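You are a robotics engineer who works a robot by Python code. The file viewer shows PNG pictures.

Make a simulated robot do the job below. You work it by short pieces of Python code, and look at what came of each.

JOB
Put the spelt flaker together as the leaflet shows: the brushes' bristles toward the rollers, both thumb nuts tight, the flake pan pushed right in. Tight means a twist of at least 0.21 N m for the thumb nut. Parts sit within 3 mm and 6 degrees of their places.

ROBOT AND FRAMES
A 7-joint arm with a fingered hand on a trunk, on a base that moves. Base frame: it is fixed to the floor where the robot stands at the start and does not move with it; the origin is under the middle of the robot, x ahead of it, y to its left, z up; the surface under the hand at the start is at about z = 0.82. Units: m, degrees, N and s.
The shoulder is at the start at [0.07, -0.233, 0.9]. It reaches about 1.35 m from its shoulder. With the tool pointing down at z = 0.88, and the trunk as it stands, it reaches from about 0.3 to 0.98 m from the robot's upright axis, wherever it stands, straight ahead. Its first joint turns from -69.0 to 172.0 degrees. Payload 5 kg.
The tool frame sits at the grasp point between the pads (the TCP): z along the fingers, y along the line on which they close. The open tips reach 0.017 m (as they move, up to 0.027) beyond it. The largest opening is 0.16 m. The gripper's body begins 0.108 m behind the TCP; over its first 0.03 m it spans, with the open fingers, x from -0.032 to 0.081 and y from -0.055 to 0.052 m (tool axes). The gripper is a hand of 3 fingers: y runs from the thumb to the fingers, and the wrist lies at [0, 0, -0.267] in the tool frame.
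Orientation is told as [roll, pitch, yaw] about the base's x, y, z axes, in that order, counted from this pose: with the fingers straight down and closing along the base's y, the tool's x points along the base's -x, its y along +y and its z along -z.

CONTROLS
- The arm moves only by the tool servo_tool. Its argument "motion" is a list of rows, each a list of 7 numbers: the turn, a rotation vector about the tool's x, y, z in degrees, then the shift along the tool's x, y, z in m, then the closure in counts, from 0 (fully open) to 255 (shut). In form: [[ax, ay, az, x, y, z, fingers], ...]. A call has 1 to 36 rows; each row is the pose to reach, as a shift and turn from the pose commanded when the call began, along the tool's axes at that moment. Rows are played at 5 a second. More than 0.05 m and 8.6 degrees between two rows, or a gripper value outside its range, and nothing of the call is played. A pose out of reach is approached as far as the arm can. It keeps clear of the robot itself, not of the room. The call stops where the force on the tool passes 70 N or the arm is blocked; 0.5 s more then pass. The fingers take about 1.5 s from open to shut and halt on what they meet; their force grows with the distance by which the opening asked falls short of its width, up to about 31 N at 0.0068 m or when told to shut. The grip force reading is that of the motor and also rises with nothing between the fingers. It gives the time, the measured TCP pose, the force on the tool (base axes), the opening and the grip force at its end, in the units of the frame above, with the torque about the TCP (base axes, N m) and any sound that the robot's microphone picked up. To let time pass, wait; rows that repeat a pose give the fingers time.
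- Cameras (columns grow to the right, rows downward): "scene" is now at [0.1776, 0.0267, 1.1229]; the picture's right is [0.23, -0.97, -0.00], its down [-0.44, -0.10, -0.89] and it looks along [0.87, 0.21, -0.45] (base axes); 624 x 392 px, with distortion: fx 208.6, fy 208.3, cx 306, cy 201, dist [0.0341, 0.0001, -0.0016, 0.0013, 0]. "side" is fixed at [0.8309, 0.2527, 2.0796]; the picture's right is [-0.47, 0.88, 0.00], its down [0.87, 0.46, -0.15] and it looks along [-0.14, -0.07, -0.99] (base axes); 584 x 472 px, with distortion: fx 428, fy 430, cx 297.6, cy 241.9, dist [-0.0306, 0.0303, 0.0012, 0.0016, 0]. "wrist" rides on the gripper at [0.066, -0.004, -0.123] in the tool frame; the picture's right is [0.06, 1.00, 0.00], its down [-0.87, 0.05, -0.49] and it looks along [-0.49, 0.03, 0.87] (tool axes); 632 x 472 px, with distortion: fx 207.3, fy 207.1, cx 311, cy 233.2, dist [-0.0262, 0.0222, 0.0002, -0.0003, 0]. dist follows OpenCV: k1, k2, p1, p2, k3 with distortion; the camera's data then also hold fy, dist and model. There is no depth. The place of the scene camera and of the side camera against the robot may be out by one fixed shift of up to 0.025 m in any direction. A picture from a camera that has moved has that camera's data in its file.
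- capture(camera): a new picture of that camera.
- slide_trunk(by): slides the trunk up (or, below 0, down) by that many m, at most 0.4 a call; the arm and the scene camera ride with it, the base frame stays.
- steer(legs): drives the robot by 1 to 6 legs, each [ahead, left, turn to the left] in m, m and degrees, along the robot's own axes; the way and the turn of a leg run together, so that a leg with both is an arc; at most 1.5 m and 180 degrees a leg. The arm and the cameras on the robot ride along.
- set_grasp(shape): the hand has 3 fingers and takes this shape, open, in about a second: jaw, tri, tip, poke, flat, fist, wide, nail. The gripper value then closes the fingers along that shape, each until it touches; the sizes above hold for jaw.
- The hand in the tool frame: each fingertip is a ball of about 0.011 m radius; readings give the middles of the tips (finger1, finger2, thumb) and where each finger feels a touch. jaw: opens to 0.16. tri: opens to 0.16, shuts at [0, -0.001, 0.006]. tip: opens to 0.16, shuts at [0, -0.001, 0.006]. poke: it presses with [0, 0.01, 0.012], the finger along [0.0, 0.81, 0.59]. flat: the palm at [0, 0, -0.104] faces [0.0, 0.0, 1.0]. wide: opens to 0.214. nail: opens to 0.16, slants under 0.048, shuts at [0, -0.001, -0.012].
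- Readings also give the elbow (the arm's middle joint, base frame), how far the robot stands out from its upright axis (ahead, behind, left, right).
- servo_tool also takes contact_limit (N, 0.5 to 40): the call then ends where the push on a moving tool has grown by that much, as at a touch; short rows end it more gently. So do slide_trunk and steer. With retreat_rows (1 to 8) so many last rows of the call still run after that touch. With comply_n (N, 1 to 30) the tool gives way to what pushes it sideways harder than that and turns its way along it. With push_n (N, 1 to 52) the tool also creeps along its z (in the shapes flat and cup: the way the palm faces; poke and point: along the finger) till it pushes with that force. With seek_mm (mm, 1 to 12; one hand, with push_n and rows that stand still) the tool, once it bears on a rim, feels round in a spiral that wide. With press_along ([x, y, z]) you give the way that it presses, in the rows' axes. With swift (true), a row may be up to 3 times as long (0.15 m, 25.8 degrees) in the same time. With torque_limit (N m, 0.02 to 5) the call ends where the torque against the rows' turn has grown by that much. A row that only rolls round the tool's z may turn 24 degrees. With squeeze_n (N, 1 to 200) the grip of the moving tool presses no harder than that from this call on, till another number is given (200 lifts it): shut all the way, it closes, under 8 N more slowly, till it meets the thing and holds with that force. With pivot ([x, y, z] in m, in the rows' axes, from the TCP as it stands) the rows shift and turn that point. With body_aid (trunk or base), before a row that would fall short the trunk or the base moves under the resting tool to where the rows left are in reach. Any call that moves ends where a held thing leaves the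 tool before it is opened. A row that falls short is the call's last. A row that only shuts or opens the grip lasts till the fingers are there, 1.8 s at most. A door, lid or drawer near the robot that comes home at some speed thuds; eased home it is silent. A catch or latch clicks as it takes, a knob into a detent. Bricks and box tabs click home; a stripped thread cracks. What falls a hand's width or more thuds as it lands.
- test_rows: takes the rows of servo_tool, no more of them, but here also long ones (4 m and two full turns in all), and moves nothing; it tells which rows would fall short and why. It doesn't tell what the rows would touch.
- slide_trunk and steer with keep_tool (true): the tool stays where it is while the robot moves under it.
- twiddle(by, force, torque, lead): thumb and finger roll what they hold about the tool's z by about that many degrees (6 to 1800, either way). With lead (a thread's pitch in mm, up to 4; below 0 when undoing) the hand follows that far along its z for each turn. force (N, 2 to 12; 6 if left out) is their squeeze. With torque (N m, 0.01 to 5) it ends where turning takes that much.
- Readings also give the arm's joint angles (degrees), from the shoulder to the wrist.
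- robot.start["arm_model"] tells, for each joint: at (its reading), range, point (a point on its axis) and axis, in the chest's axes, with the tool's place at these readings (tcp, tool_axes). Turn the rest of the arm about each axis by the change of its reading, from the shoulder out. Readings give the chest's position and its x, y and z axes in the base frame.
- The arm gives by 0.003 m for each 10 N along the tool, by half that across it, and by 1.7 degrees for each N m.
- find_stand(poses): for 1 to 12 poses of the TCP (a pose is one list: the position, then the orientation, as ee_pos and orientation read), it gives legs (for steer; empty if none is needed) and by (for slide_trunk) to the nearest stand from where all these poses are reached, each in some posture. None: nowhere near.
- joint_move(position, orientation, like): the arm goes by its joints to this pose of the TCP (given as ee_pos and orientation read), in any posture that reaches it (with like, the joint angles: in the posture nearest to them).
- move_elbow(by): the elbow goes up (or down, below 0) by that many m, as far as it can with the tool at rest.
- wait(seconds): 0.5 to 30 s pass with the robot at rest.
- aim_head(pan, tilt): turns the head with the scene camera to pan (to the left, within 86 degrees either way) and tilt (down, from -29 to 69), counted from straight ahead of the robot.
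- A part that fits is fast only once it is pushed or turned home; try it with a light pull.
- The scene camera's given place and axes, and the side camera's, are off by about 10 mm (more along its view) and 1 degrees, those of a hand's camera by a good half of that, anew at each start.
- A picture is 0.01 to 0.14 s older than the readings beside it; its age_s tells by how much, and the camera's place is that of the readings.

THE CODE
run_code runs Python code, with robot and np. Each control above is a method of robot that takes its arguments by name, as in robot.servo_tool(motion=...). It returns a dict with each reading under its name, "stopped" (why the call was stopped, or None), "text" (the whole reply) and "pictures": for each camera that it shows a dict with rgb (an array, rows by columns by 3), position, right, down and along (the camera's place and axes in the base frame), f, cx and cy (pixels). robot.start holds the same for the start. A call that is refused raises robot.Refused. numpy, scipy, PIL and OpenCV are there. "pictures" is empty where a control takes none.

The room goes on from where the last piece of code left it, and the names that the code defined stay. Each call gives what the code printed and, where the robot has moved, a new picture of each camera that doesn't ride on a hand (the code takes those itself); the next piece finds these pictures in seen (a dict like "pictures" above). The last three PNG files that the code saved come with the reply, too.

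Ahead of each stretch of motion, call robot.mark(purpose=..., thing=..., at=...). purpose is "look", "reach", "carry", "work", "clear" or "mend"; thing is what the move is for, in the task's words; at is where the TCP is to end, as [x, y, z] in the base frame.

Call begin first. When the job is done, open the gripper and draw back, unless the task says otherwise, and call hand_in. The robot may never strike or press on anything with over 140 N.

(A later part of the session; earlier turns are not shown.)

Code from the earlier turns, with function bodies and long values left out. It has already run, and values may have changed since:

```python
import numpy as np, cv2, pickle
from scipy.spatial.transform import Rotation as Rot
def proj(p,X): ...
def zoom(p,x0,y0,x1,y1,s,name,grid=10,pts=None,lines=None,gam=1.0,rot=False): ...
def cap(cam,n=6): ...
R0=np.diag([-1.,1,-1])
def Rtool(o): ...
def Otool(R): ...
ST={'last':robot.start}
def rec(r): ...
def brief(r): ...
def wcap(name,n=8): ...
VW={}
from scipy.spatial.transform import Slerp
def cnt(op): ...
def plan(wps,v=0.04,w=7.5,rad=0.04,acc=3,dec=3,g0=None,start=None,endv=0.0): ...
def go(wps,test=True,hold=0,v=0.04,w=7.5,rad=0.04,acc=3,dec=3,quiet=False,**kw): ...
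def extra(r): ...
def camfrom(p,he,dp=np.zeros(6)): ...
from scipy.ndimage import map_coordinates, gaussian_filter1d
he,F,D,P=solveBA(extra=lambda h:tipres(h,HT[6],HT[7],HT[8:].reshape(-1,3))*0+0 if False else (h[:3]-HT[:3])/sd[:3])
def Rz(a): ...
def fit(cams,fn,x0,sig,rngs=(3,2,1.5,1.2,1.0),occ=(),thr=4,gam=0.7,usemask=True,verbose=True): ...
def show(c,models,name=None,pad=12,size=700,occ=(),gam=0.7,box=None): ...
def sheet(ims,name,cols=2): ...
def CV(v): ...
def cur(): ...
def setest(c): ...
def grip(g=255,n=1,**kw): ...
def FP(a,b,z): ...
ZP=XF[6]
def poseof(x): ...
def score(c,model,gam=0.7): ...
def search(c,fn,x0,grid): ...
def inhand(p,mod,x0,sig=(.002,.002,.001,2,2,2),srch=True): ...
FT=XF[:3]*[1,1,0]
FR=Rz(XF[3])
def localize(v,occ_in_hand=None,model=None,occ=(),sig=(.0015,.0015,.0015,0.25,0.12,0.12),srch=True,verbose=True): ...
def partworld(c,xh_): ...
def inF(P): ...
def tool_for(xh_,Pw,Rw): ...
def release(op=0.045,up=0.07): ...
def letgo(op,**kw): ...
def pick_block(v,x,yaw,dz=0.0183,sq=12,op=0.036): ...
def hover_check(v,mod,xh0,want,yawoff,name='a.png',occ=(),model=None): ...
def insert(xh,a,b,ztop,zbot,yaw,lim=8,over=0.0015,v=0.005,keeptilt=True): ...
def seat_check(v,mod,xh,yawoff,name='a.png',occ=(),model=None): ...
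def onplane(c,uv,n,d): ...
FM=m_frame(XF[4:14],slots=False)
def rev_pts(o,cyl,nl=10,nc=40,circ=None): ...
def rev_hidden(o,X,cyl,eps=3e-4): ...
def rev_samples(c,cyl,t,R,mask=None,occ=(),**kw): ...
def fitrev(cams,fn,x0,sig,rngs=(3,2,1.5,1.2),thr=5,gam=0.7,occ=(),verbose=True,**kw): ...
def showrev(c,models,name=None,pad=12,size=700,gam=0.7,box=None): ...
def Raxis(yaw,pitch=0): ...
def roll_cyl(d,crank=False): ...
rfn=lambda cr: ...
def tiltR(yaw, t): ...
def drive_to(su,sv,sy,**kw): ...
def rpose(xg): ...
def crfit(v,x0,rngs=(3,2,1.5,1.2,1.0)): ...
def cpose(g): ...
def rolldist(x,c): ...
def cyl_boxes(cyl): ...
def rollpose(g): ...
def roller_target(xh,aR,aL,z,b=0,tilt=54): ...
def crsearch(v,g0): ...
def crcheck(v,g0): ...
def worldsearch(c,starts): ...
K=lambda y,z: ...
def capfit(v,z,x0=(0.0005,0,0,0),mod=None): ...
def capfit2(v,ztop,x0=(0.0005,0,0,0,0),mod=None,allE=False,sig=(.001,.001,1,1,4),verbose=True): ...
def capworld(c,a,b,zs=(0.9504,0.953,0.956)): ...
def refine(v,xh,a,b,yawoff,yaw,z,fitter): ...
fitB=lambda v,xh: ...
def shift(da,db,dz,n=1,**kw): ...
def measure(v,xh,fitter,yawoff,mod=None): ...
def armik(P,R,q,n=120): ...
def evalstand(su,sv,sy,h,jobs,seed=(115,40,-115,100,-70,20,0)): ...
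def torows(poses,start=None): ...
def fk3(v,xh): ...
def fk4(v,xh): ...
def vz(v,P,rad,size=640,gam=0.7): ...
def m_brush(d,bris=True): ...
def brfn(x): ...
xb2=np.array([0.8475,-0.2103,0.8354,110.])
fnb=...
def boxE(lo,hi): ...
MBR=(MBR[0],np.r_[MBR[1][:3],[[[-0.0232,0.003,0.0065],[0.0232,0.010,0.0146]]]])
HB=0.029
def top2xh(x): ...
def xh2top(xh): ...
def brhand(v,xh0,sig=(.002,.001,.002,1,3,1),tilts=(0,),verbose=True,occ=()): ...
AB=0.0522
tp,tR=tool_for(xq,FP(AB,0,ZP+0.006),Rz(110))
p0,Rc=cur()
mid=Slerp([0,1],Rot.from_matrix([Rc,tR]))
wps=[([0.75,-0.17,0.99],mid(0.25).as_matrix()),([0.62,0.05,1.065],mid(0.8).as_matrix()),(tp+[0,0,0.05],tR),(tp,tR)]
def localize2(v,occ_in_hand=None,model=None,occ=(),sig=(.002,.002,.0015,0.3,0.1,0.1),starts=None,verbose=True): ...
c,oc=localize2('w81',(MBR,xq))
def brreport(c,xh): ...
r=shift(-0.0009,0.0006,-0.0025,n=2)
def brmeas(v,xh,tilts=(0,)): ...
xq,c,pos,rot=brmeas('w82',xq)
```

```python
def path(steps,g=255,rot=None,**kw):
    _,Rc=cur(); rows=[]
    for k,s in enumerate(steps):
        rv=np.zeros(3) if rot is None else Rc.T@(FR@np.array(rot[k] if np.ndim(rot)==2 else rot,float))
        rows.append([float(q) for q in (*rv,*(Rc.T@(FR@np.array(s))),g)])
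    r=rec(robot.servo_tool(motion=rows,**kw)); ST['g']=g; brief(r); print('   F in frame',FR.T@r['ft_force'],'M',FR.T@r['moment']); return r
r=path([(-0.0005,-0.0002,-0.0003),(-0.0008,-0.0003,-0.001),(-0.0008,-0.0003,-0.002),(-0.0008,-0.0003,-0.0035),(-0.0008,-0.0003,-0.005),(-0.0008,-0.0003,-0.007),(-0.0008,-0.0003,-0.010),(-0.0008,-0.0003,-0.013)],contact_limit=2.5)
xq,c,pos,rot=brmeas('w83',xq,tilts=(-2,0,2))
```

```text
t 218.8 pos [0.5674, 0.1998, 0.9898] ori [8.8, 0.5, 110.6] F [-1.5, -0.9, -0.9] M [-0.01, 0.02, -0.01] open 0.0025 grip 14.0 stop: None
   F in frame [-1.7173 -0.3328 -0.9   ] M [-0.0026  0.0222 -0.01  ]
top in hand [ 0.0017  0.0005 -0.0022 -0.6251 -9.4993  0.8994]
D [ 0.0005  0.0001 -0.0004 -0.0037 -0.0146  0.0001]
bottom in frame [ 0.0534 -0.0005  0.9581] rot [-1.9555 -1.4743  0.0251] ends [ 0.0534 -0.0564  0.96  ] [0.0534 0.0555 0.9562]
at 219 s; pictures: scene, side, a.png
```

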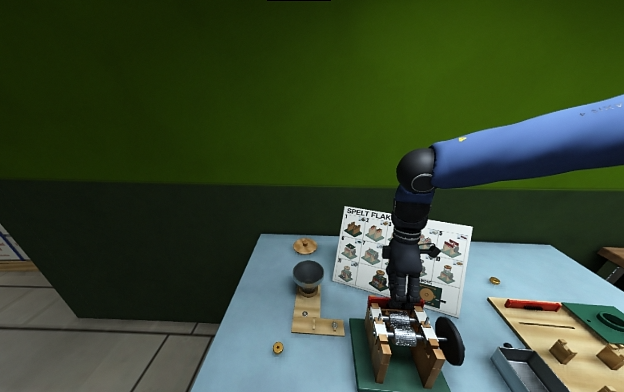

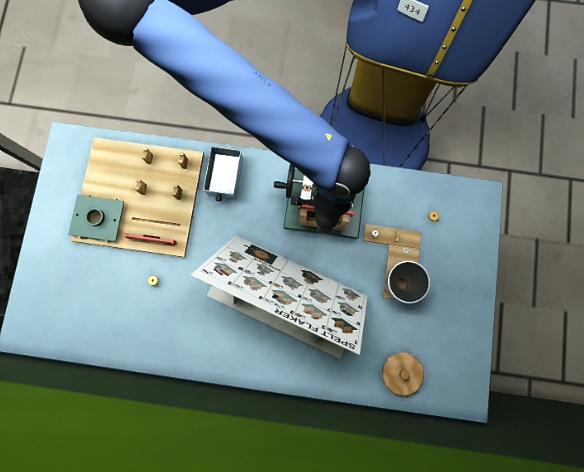

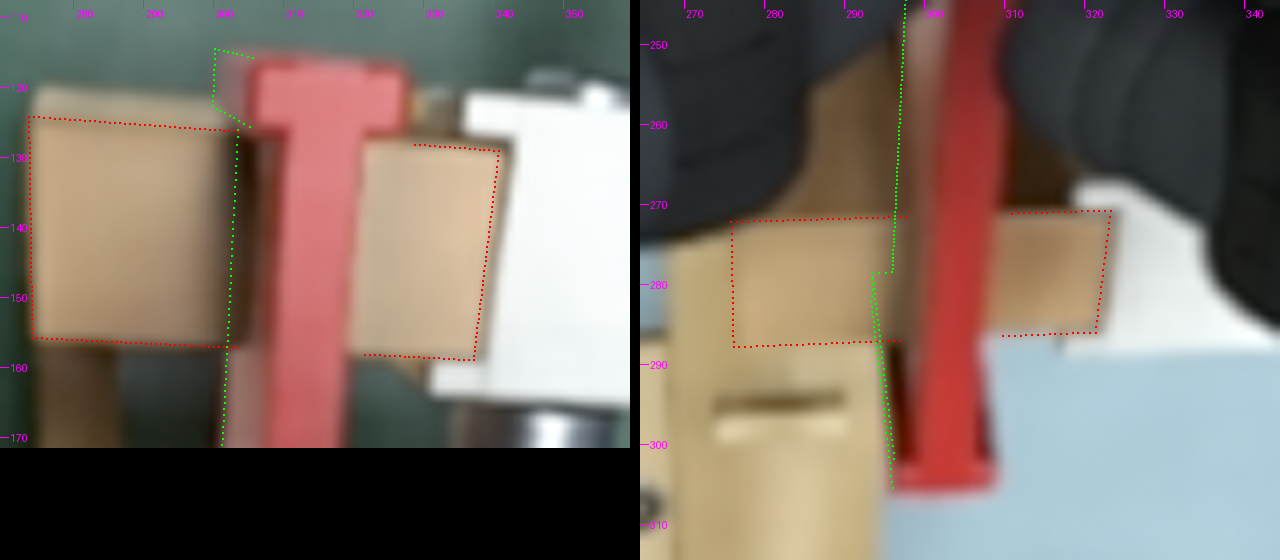

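```python
r=path([(-0.0004,0.0003,-0.002),(-0.0005,0.0004,-0.005),(-0.0005,0.0004,-0.008)],contact_limit=3)
r=letgo(0.014); extra(r)
p=wcap('w84'); c,oc=localize('w84',verbose=False); setest(c)
def brworld(c,a,zs=(0.9394,0.943,0.947),yaw=90):
    E=MBR[0]; sel=(E[:,:,2]>0.02).all(1); out=[]
    fn=lambda x:(E[sel],MBR[1],FP(x[0],x[1],x[2]),FR@Rot.from_rotvec(np.radians([x[4],0,0])).as_matrix()@Rz(yaw+x[3]))
    for z in zs:
        x=fit([c],fn,[a,0,z,0,0],[.0008,.001,.004,.5,1],rngs=(2,1.5,1.0),verbose=False); out.append((score(c,fn(x)),x))
    out.sort(key=lambda q:-q[0]); x=out[0][1]; print('brush at',x,'top - post top %.4f'%(x[2]+HB-ZP)); return x,fn(x)
x,m=brworld(c,AB)
sheet([show(c,[(*FM,FT,FR),m],size=700,box=(270,108,360,172)),show(c,[(*FM,FT,FR),m],size=700,box=(265,245,345,315))],'a.png',2)
```

```text
t 219.8 pos [0.5669, 0.2013, 0.9832] ori [8.6, 0.4, 110.7] F [0.0, -0.8, -0.6] M [0.01, 0.0, 0.02] open 0.0025 grip 14.4 stop: None
   F in frame [-0.2736 -0.7518 -0.6   ] M [ 0.0094 -0.0034  0.02  ]
t 221.0 pos [0.5667, 0.201, 0.983] ori [8.6, 0.4, 110.7] F [0.2, -0.6, 0.1] M [0.01, -0.02, 0.02] open 0.0141 grip 0.2 stop: None
    mean force: [0.12, -0.12, 0.02]
    fingertips: [[0.0155, 0.0177, 0.0061], [-0.0151, 0.0176, 0.0066], [0.0003, -0.0194, 0.0046]]
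    joint angles: [119.1, 28.9, -119.5, 120.1, -67.6, 23.0, -12.5]
    joints allow a turn about the tool's z of: [180.0, -160.0]
brush at [ 0.0526 -0.0023  0.9441  0.4317 -3.7378] top - post top 0.0047
at 221 s; pictures: scene, side, a.png
```

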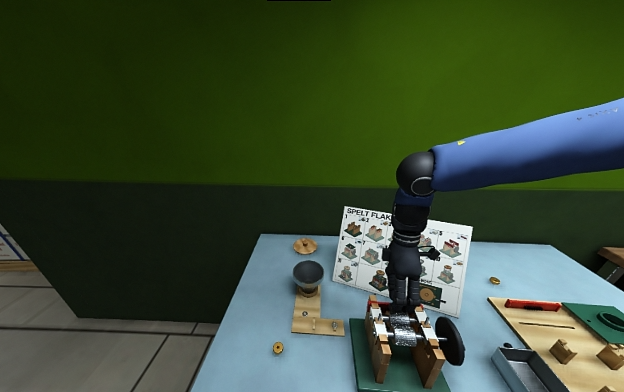

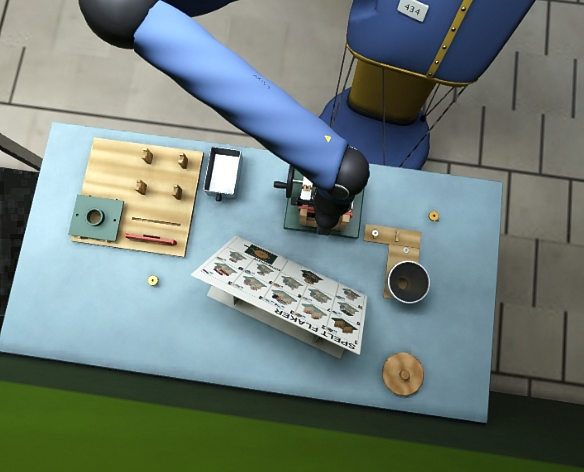

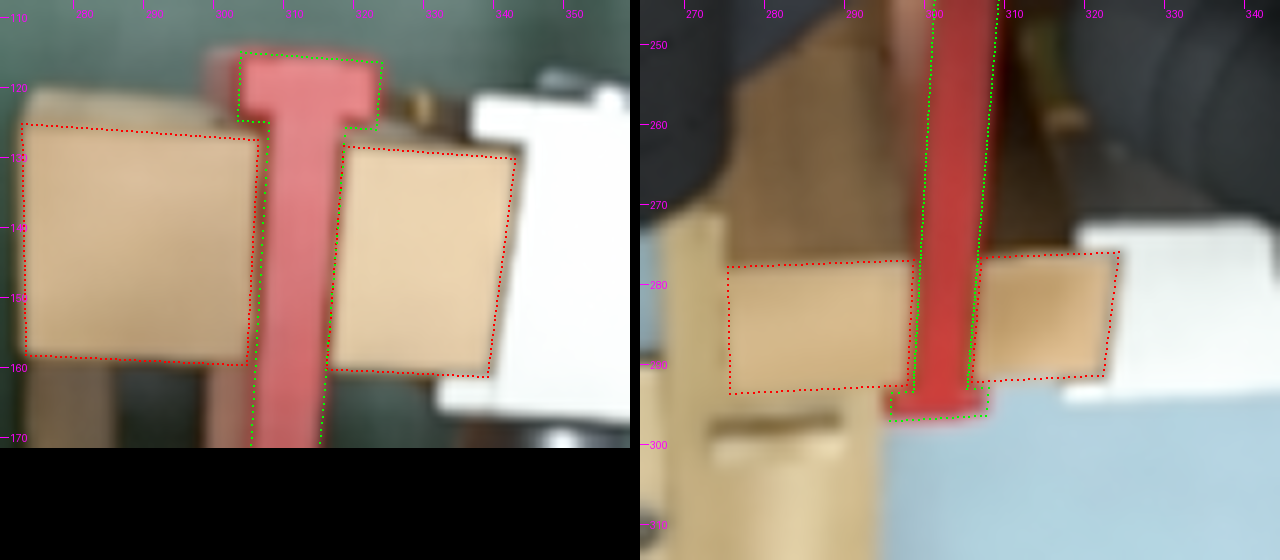

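```python
E_=MBR[0]; sel=(E_[:,:,2]>0.02).all(1)
mflush=(E_[sel],MBR[1],FP(0.0523,-0.0012,ZP-HB),FR@Rz(90))
print(score(c,mflush),score(c,m))
sc=cap('scene',10)
sheet([show(c,[mflush],size=700,box=(280,108,345,172)),show(c,[mflush],size=700,box=(280,255,335,315)),zoom(sc,355,280,445,345,8,None,gam=0.7)],'a.png',2)
```

```text
36.301273 36.05681
None origin 355 280 scale 8 (u=x0+X/s-.5)
at 221 s; pictures: a.png
```

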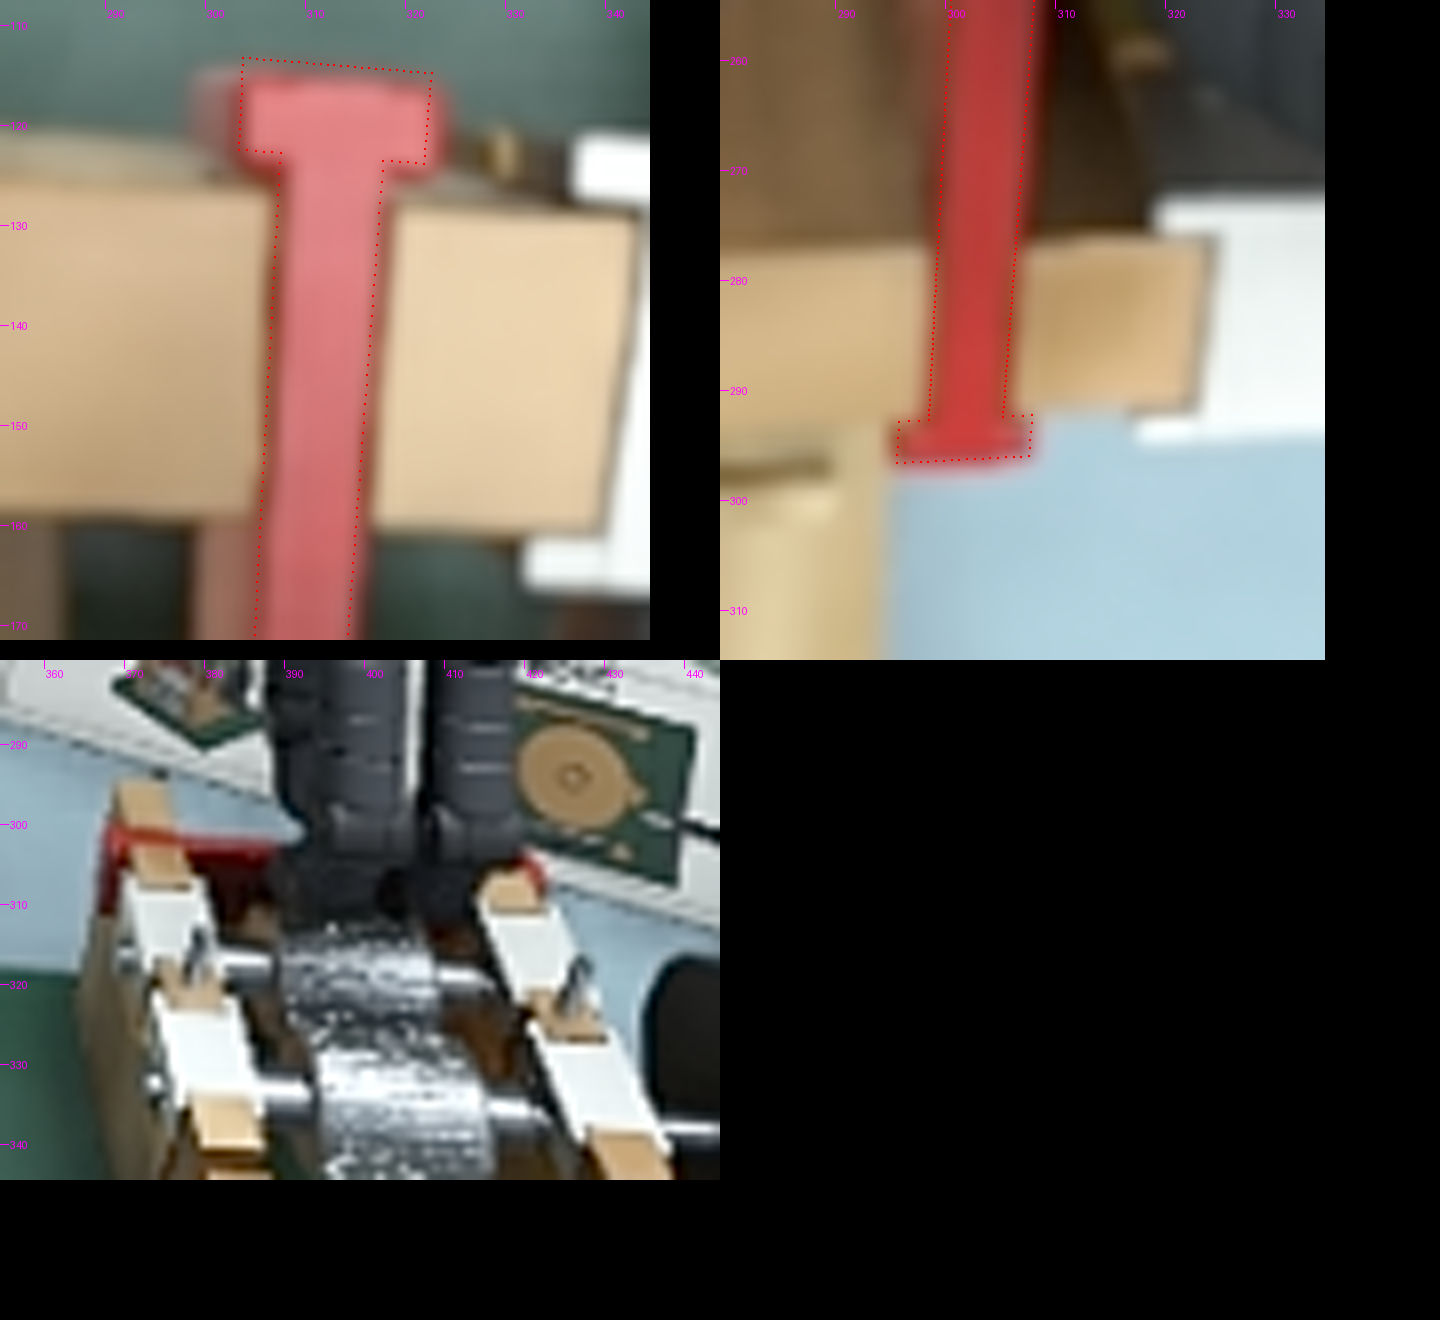

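```python
xwant=top2xh([0,0,-0.002,0,-5.4,0])
tp2,tR2=tool_for(xwant,xb2[:3]+[0.0005,-0.0005,0.001],Rz(-70)); print(tp2,Otool(tR2))
p0,Rc=cur()
robot.mark(purpose='reach',thing='second brush',at=[float(q) for q in tp2])
wps=[(p0+[0,0,0.03],Rc),(p0+[0,-0.005,0.075],Rtool([6,0,105])),([0.63,0.0,1.05],35),([0.80,-0.19,0.97],-50),(tp2+[0,0,0.06],tR2),(tp2+[0,0,0.025],tR2,cnt(0.024))]
r=go(wps,v=0.04,w=8,rad=0.04,dec=5)
if r:
    p=wcap('w85'); c=CV('w85')
    x0=search(c,fnb,xb2,[(0,np.arange(-4,4.1,1)*1e-3),(1,np.arange(-4,4.1,1)*1e-3)])
    xb=fit([c],fnb,x0,[.003,.003,.002,2],rngs=(2,1.5,1.2,1.0))
    sheet([show(c,[fnb(xb)],size=900)],'a.png'); zoom(p,0,0,632,472,2,'b.png',grid=50,gam=0.7)
```

```text
[ 0.8478 -0.2109  0.8674] [  5.4   0.  -70. ]
t 227.1 pos [0.8445, -0.2078, 0.8904] ori [5.0, 0.2, -70.1] F [0.9, -0.2, -0.7] M [-0.04, -0.03, -0.03] open 0.025 grip 0.1 stop: None
    fingertips: [[0.0146, 0.0219, 0.0055], [-0.0151, 0.0209, 0.006], [0.0002, -0.0241, 0.0052]]
    joint angles: [110.5, 58.6, -124.4, 89.0, -68.6, 8.8, 110.7]
    joints allow a turn about the tool's z of: [60.0, -280.0]
fit n 334 rms px 0.45 x [  0.8464  -0.2107   0.8362 110.2138] sd [0.     0.0001 0.0003 0.0406]
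b.png origin 0 0 scale 2 (u=x0+X/s-.5)
at 227 s; pictures: scene, side, a.png, b.png
```

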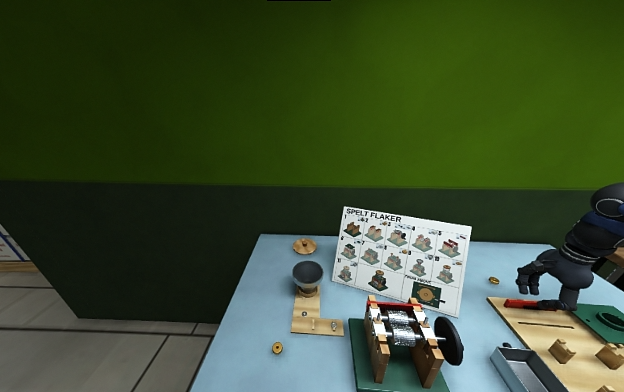

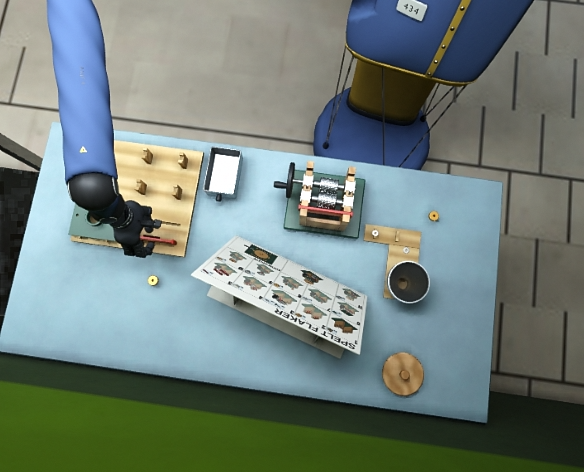

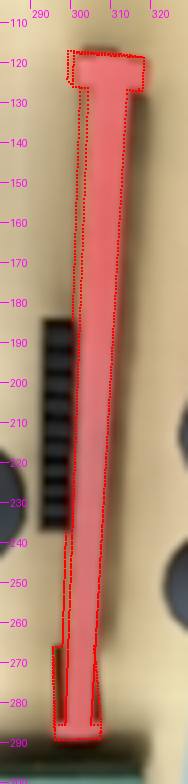

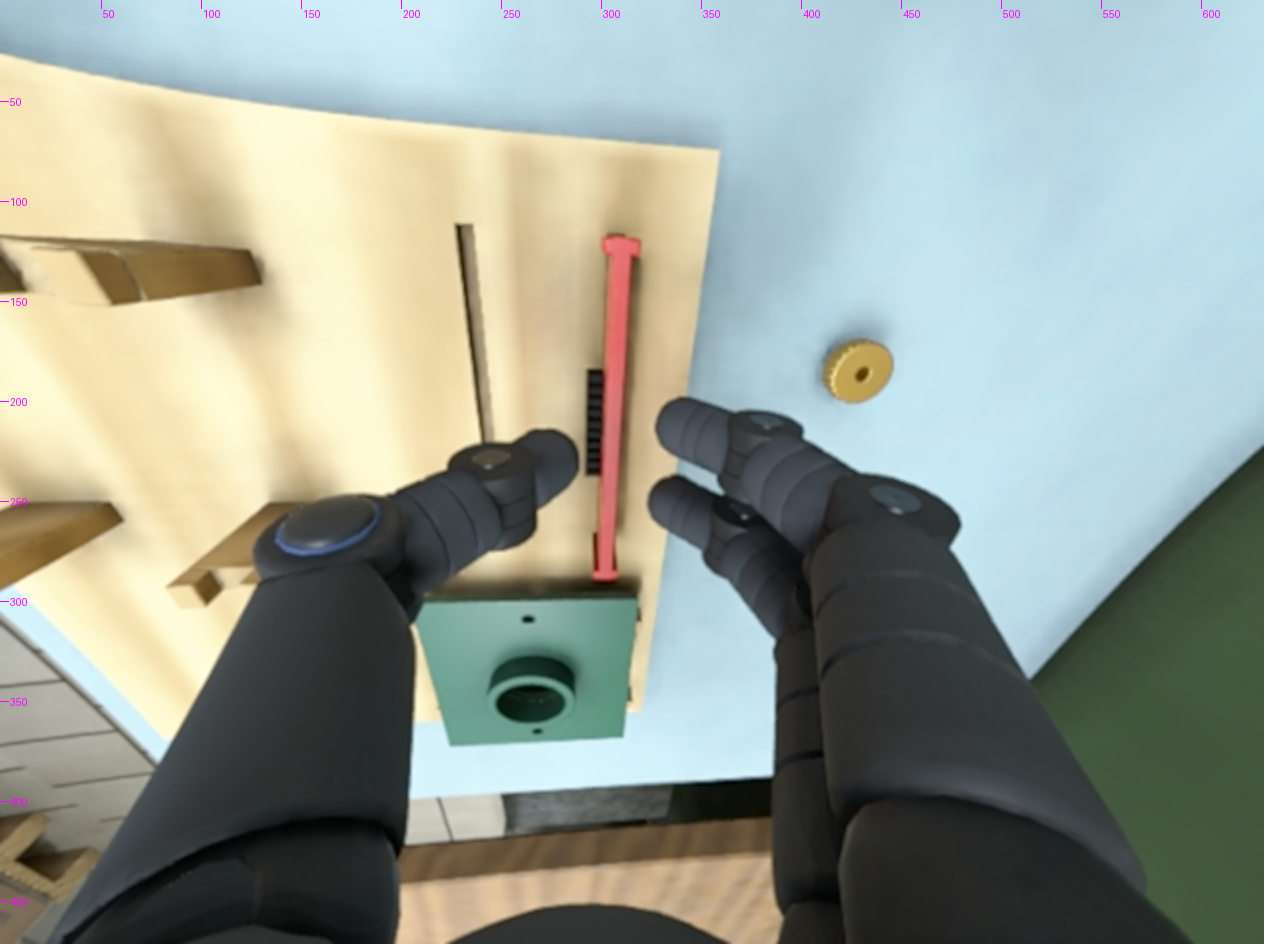

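```python
def profile(c,P0,P1,off,n=60):
    # colour along offsets (list of 3-vectors) averaged along the segment P0..P1
    s=np.linspace(0,1,n)[:,None]; out=[]
    for o in off:
        uv=proj(c,P0*(1-s)+P1*s+o); out.append([map_coordinates(c['rgb'][...,k],[uv[:,1],uv[:,0]],order=1).mean() for k in range(3)])
    return np.array(out)
c=CV('w84'); hs=np.arange(0.018,0.052,0.002)
for h,q in zip(hs,profile(c,FP(0.0553,-0.045,ZP),FP(0.0553,-0.02,ZP),[np.array([0,0,-h]) for h in hs])): print('%.3f'%h,np.round(q))
sheet([zoom(VW['w85'],215,100,260,230,7,None,gam=0.8),zoom(VW['w80'],285,105,335,200,9,None,gam=0.8),zoom(VW['w80'],280,240,330,320,10,None,gam=0.8)],'a.png',3)
```

```text
0.018 [125.  78.  61.]
0.020 [125.  79.  61.]
0.022 [124.  79.  61.]
0.024 [122.  79.  61.]
0.026 [119.  78.  60.]
0.028 [116.  76.  59.]
0.030 [112.  74.  57.]
0.032 [107.  72.  55.]
0.034 [101.  69.  52.]
0.036 [95. 65. 48.]
0.038 [88. 61. 44.]
0.040 [82. 57. 41.]
0.042 [77. 54. 38.]
0.044 [72. 51. 35.]
0.046 [67. 48. 33.]
0.048 [64. 47. 31.]
0.050 [62. 46. 30.]
None origin 215 100 scale 7 (u=x0+X/s-.5)
None origin 285 105 scale 9 (u=x0+X/s-.5)
None origin 280 240 scale 10 (u=x0+X/s-.5)
at 227 s; pictures: a.png
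```

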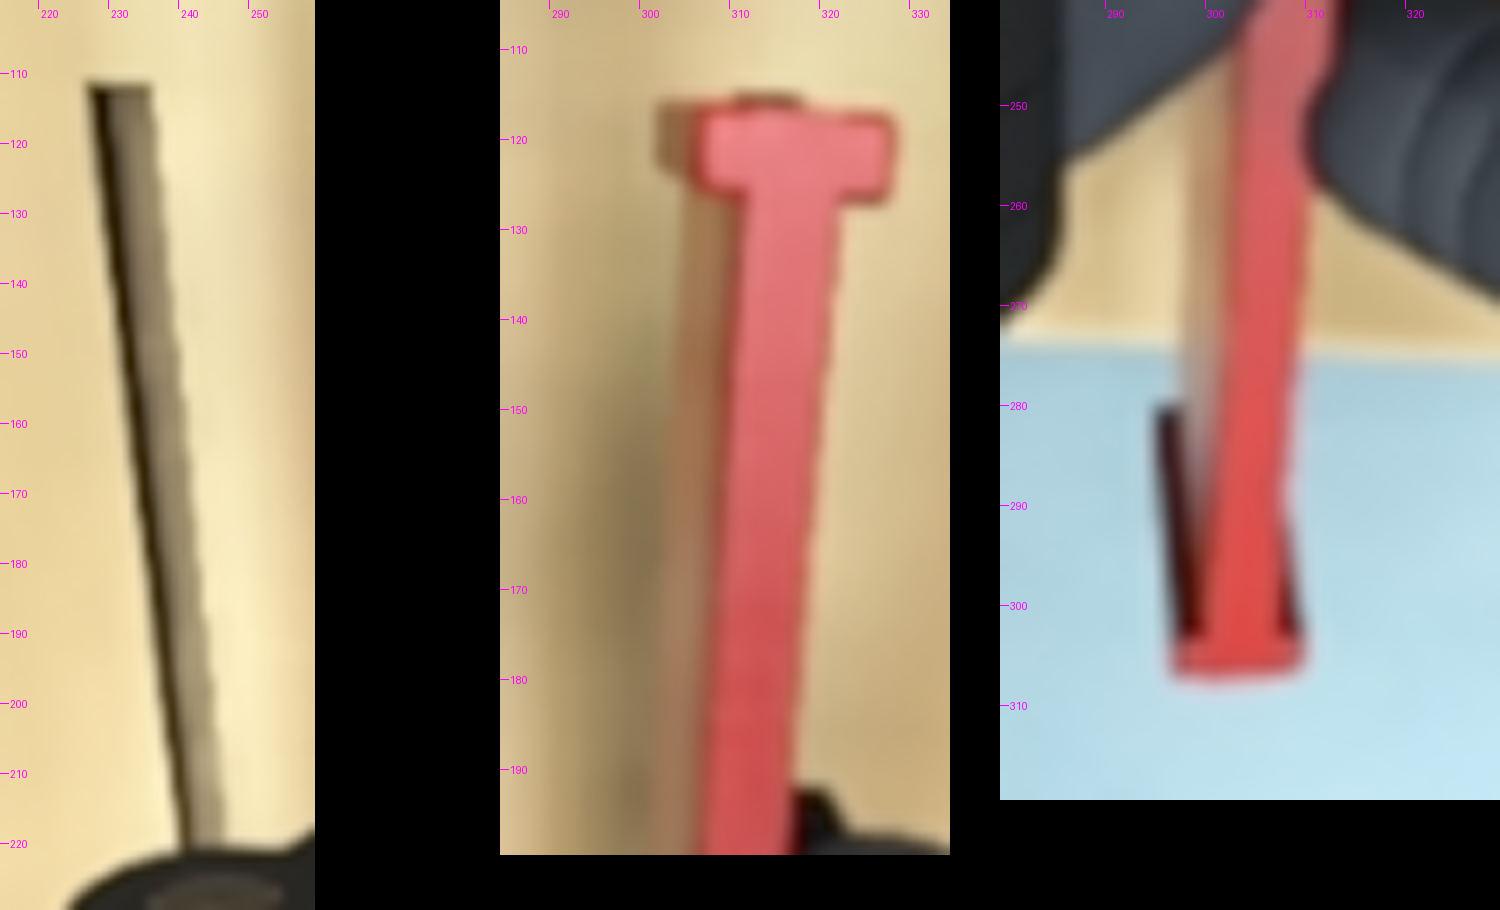

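```python
E_=MBR[0].copy()
m_=(np.abs(E_[:,:,2])<1e-9).all(1)&(np.abs(np.abs(E_[:,:,1])-0.003)<1e-9).all(1)
print(m_.sum()); E_[m_,:,2]=-0.010; E_[m_,:,0]*=(0.0711/0.0665)
Bx_=MBR[1].copy(); Bx_[0]=[[-0.0711,-0.003,-0.010],[0.0711,0.003,0.029]]
MBR1=(E_,Bx_)
Bx2=Bx_.copy(); Bx2[3]=[[-0.0232,-0.010,0.0065],[0.0232,-0.003,0.0146]]
MBR2=(E_,Bx2)   # as the hand sees it when the thumb is on the bristle side
setest(CV('w85'))
tp2,tR2=tool_for(top2xh([0,0,-0.0017,0,-5.4,0]),xb[:3],Rz(xb[3]-180))
r=go([(tp2,tR2,cnt(0.024))],v=0.012,acc=2,dec=2)
MBR=MBR2
p=wcap('w86'); xq2,im=brhand('w86',top2xh([0,0,-0.002,0,-5.4,0]),sig=(.002,.002,.002,1,.5,.3)); im.save('a.png')
```

```text
2
t 228.1 pos [0.8478, -0.2118, 0.8669] ori [5.0, 0.2, -69.7] F [0.2, 0.1, -0.4] M [0.01, 0.0, 0.0] open 0.025 grip 0.1 stop: None
    fingertips: [[0.0146, 0.0219, 0.0055], [-0.0151, 0.0209, 0.006], [0.0002, -0.0241, 0.0052]]
    joint angles: [109.2, 58.2, -125.5, 88.2, -66.4, 8.7, 109.9]
    joints allow a turn about the tool's z of: [60.0, -280.0]
   34.2 [-0.0006 -0.0005 -0.0006 -0.3398 -5.0391  0.4117]
at 228 s; pictures: scene, side, a.png
```

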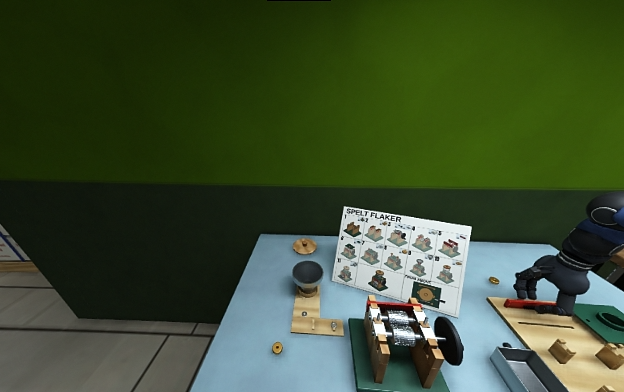

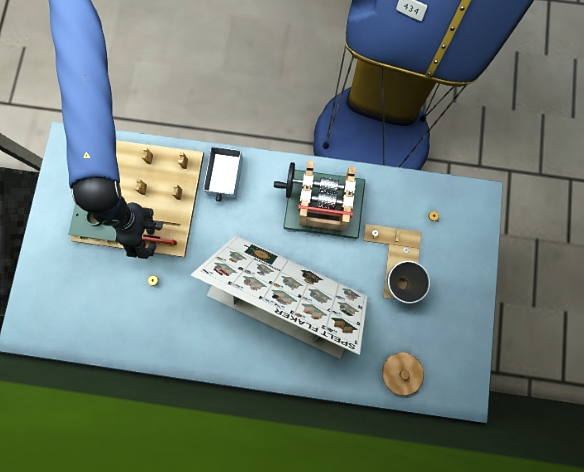

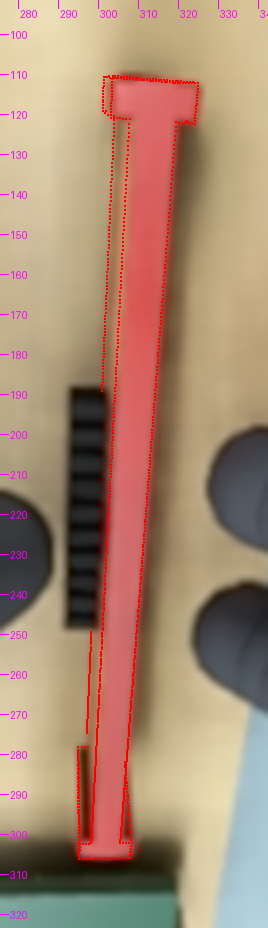

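```python
r=grip(255,n=3,squeeze_n=14)
robot.mark(purpose='carry',thing='second brush',at=[float(q) for q in FP(-0.0522,0,0.984)])
p0,_=cur()
r=go([(p0+[0,0,0.045],None)],v=0.02,acc=3,dec=2)
p=wcap('w87'); xq2,im=brhand('w87',xq2,sig=(.002,.002,.002,1,3,.7),tilts=(-4,-2,0,2,4,6))
sheet([im,zoom(p,270,100,350,320,5,None,gam=0.7)],'a.png')
```

```text
t 230.5 pos [0.8478, -0.2114, 0.8674] ori [5.0, 0.2, -69.7] F [-0.8, -1.1, -0.1] M [-0.03, 0.04, -0.01] open 0.0033 grip 13.6 stop: None
    mean force: [-0.28, -0.18, 0.3]
    fingertips: [[0.0146, 0.0094, 0.0055], [-0.0147, 0.01, 0.0063], [-0.0003, -0.0124, 0.0045]]
    touch: [[0.0149, 0.0025, 0.0052], [-0.0153, 0.0019, 0.0051], [0.0004, -0.0066, 0.0068]]
    joint angles: [109.2, 58.2, -125.5, 88.2, -66.4, 8.7, 110.0]
    joints allow a turn about the tool's z of: [60.0, -280.0]
t 231.8 pos [0.8458, -0.2126, 0.9124] ori [5.3, 0.3, -69.5] F [0.1, 0.3, -0.4] M [0.0, 0.01, 0.01] open 0.0036 grip 13.7 stop: None
    fingertips: [[0.0146, 0.0094, 0.0055], [-0.0147, 0.01, 0.0063], [-0.0003, -0.0124, 0.0045]]
    touch: [[0.0148, 0.0014, 0.0063], [-0.0148, 0.0017, 0.006], [0.0005, -0.005, 0.0058]]
    joint angles: [113.2, 58.8, -125.5, 89.2, -69.4, 10.1, 109.9]
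    joints allow a turn about the tool's z of: [60.0, -280.0]
   37.6 [-0.0009 -0.0011  0.0007 -0.1071 -2.2277  1.2493]
   35.4 [-0.0009 -0.0011  0.0006 -0.0386 -5.2884  1.3005]
   35.5 [-0.0009 -0.0011  0.0006 -0.0162 -5.2428  1.3015]
   37.6 [-0.0009 -0.0011  0.0007 -0.1025 -2.2034  1.2554]
   37.6 [-0.0009 -0.0011  0.0007 -0.0959 -2.0823  1.2654]
   37.2 [-0.0009 -0.0011  0.0007 -0.2455  1.4025  1.3102]
None origin 270 100 scale 5 (u=x0+X/s-.5)
at 232 s; pictures: scene, side, a.png
```

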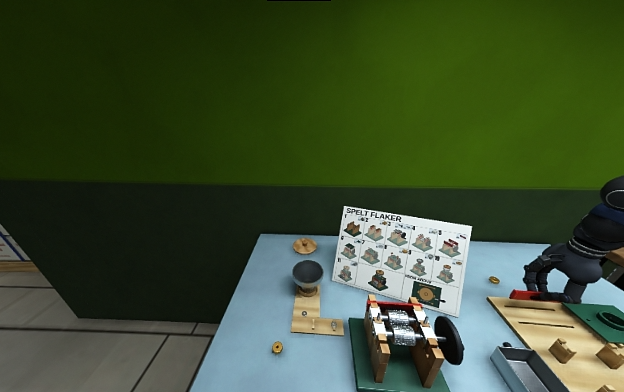

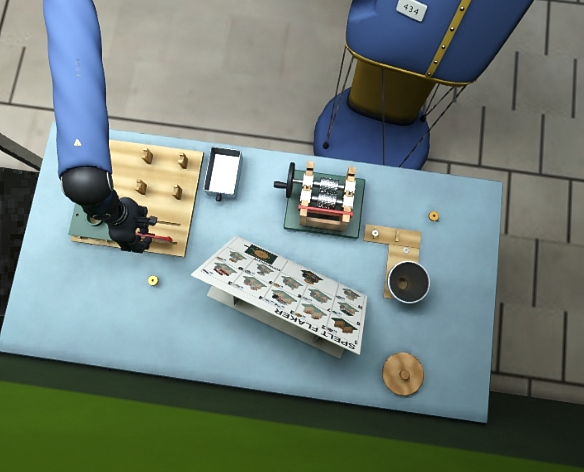

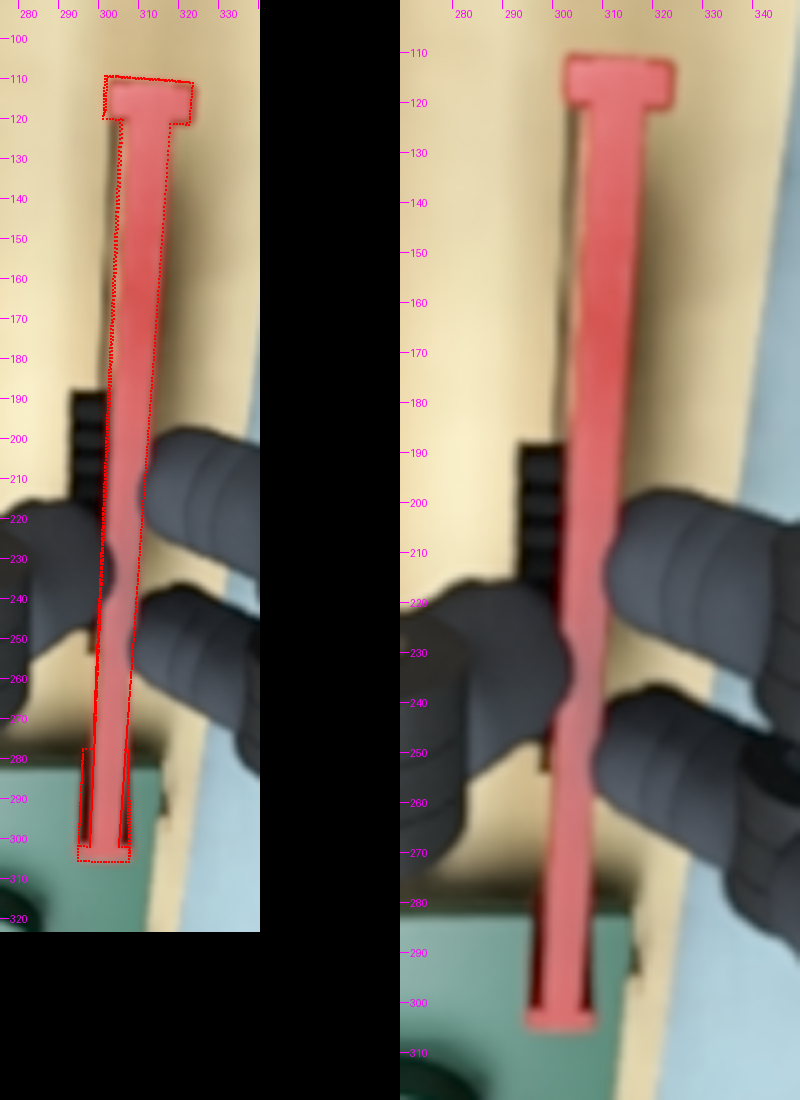

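```python
selT=(E_[:,:,2]>0.02).any(1)
MBRf=(E_[selT],Bx2); MBR=MBRf
xq2,im=brhand('w87',top2xh([-0.0009,-0.0011,0,-0.1,-2,0.5]),sig=(.002,.002,.001,1,3,.5),tilts=(-3,0,3)); im.save('b.png')
print(xh2top(xq2))
tp,tR=tool_for(xq2,FP(-AB,0,ZP+0.016),Rz(110)); print(tp,Otool(tR))
p0,Rc=cur()
wps=[([0.80,-0.19,0.985],Rtool([3,0,-50])),([0.62,-0.03,1.07],35),(tp+[0.005,-0.03,0.06],Rtool([2,0,100])),(tp+[0,0,0.035],tR),(tp,tR)]
poses=plan(wps,v=0.035,w=7.5,rad=0.04,dec=5); print(len(poses))
print(robot.test_rows(motion=torows(poses[::2]+[poses[-1]]))['text'])
```

```text
37.8 [-0.0009 -0.0011  0.0012 -0.0986 -2.2676  1.7539]
   37.8 [-0.0009 -0.0011  0.0012 -0.1008 -2.2325  1.7479]
   37.8 [-0.0009 -0.0011  0.002  -0.1265 -1.351   2.3473]
[-0.0009 -0.0011  0.002  -0.1265 -1.351   2.3473]
[0.4669 0.1657 1.0114] [  1.3465  -2.3501 110.0989]
28
every row is in reach
fingertips at the last pose, as now bent (base frame): [[0.463, 0.15, 1.003], [0.453, 0.178, 1.004], [0.48, 0.172, 1.005]]
at 232 s; pictures: scene, side, b.png
```

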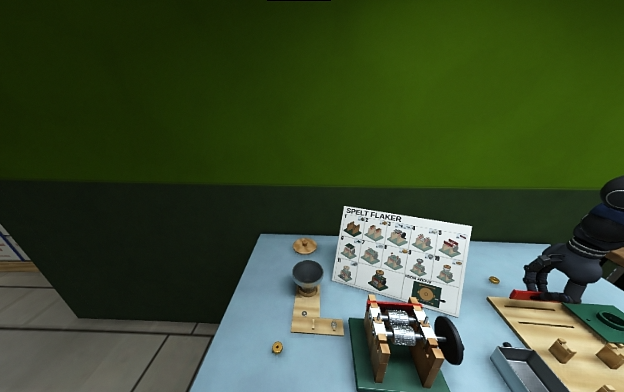

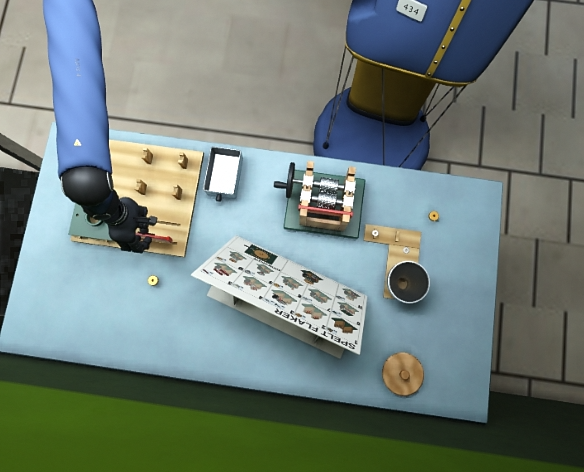

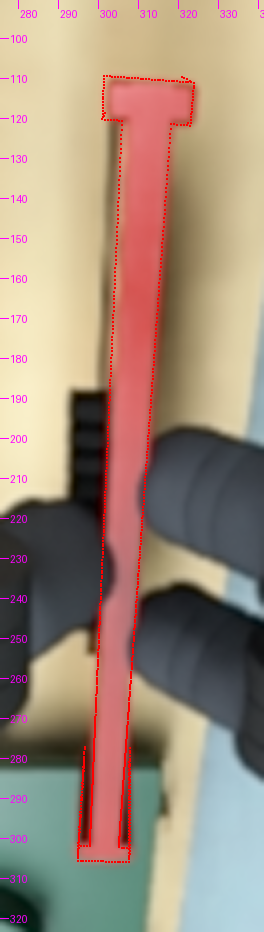

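```python
xq2=top2xh([-0.0008,-0.0011,-0.0012,-0.12,-2,0.2])
tp,tR=tool_for(xq2,FP(-AB,0,ZP+0.016),Rz(110)); print(tp,Otool(tR))
wps=[([0.80,-0.19,0.985],Rtool([3,0,-50])),([0.62,-0.03,1.07],35),(tp+[0.005,-0.03,0.06],Rtool([2,0,100])),(tp+[0,0,0.035],tR),(tp,tR)]
r=go(wps,v=0.035,w=7.5,rad=0.04,dec=5)
def brmeas(v,xh,tilts=(0,),box1=(270,108,360,172),box2=(265,245,345,315)):
    p=wcap(v); xh,im=brhand(v,xh,tilts=tilts,sig=(.001,.001,.0002,1,2,.1),verbose=False); print('top in hand',xh2top(xh)); c,oc=localize(v,(MBR,xh),verbose=False); setest(c)
    print('D',D[v]); pos,rot=brreport(c,xh)
    t,R=partworld(c,xh); print('blade bottom',inF(t+R@np.array([0,0,-0.01])))
    sheet([show(c,[(*FM,FT,FR),(*MBR,t,R)],size=700,occ=oc,box=box1),show(c,[(*FM,FT,FR),(*MBR,t,R)],size=700,occ=oc,box=box2)],'a.png',2); return xh,c,pos,rot
if r:
    xq2,c,pos,rot=brmeas('w88',xq2,tilts=(-2,0,2),box1=(255,100,355,172))
    show(c,[(*FM,FT,FR)],'b.png',size=1100)
```

```text
[0.4671 0.1655 1.0146] [  1.9996  -0.2041 110.1164]
t 238.6 pos [0.4699, 0.1667, 1.0115] ori [2.0, 0.2, 109.8] F [-0.6, -0.6, -0.3] M [0.01, 0.01, -0.04] open 0.0036 grip 14.2 stop: None
    fingertips: [[0.0146, 0.0094, 0.0055], [-0.0147, 0.01, 0.0063], [-0.0003, -0.0124, 0.0045]]
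    touch: [[0.0147, 0.0019, 0.0052], [-0.0149, 0.0016, 0.0062], [0.0005, -0.0049, 0.0062]]
    joint angles: [124.3, 34.0, -115.9, 137.9, -66.0, 16.8, 1.6]
    joints allow a turn about the tool's z of: [170.0, -170.0]
top in hand [-0.0009 -0.001  -0.0014 -0.2551 -1.619   0.3194]
D [ 0.0008 -0.0004 -0.0007 -0.0002  0.0047  0.0005]
bottom in frame [-0.0488 -0.0013  0.9805] rot [-0.4493  0.7057 -0.3459] ends [-0.0492 -0.0573  0.9809] [-0.0485  0.0547  0.9801]
blade bottom [-0.0489 -0.0014  0.9705]
at 239 s; pictures: scene, side, a.png, b.png
```

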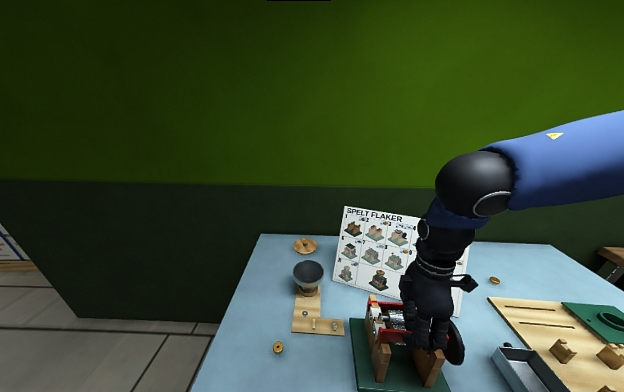

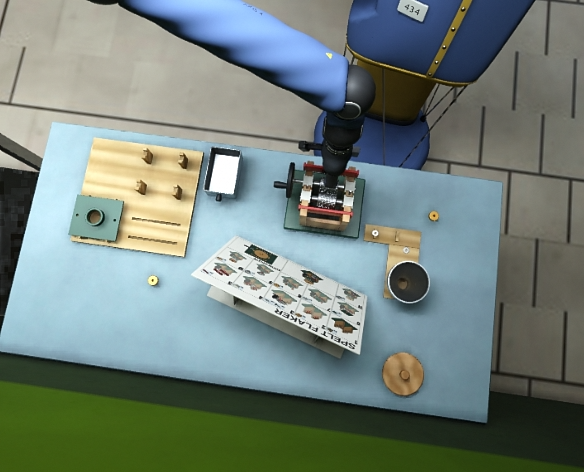

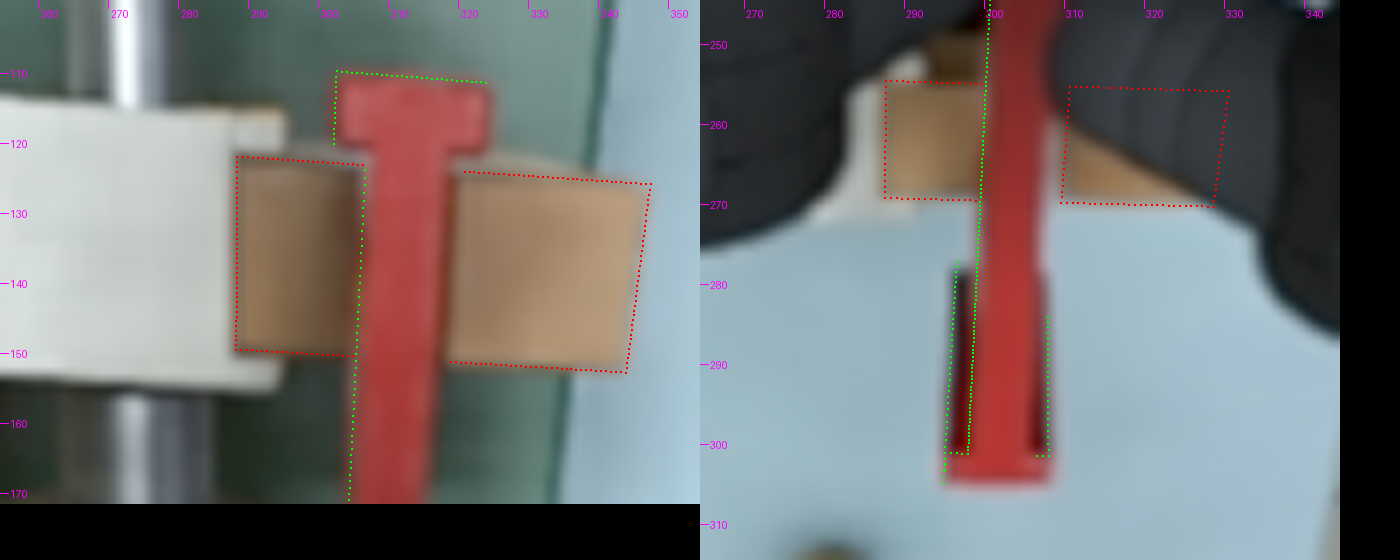

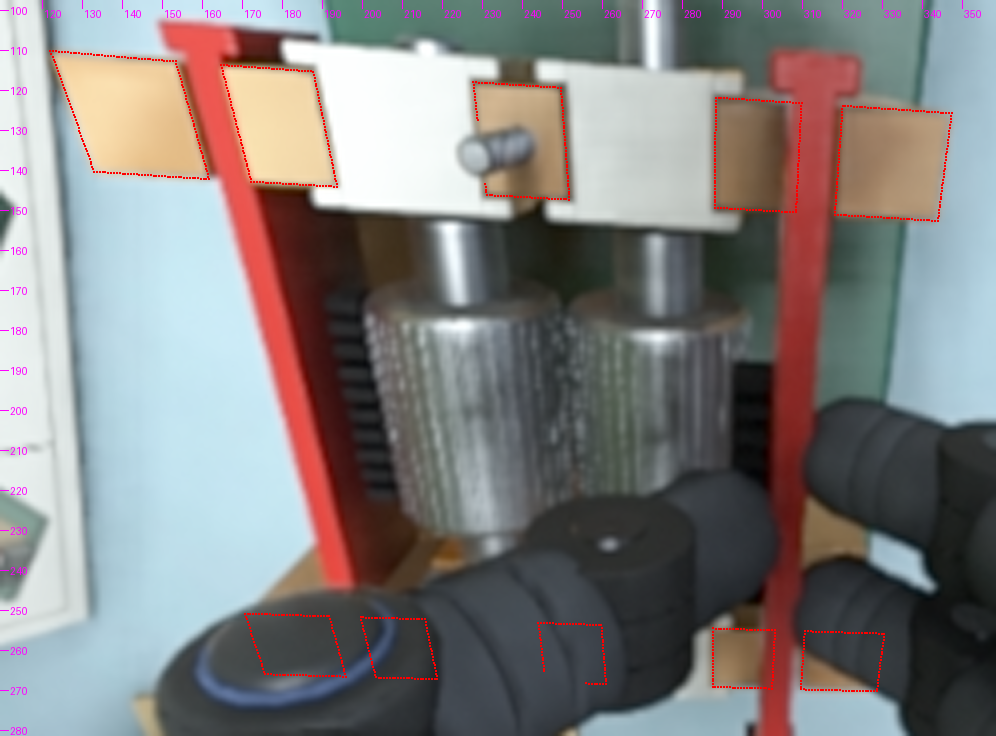

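```python
r=path([(-0.0015,0.0006,0.0003),(-0.003,0.0012,0.0005)],rot=[(0,0,0.15),(0,0,0.3)])
xq2,c,pos,rot=brmeas('w89',xq2,tilts=(0,),box1=(265,100,355,172))
```

```text
t 239.5 pos [0.466, 0.1671, 1.0134] ori [2.1, 0.1, 110.3] F [-0.8, 0.3, -0.4] M [0.0, -0.01, 0.03] open 0.0036 grip 13.8 stop: None
   F in frame [-0.6492  0.5555 -0.4   ] M [-0.0034 -0.0094  0.03  ]
top in hand [-0.001  -0.0009 -0.0014 -0.3546 -1.5731  0.3721]
D [ 0.0021  0.0002 -0.0005 -0.0164  0.0177  0.0024]
bottom in frame [-0.0516  0.0005  0.9826] rot [-0.9679  1.8213  0.1615] ends [-0.0514 -0.0555  0.9835] [-0.0518  0.0565  0.9816]
blade bottom [-0.0519  0.0003  0.9726]
at 239 s; pictures: scene, side, a.png
```

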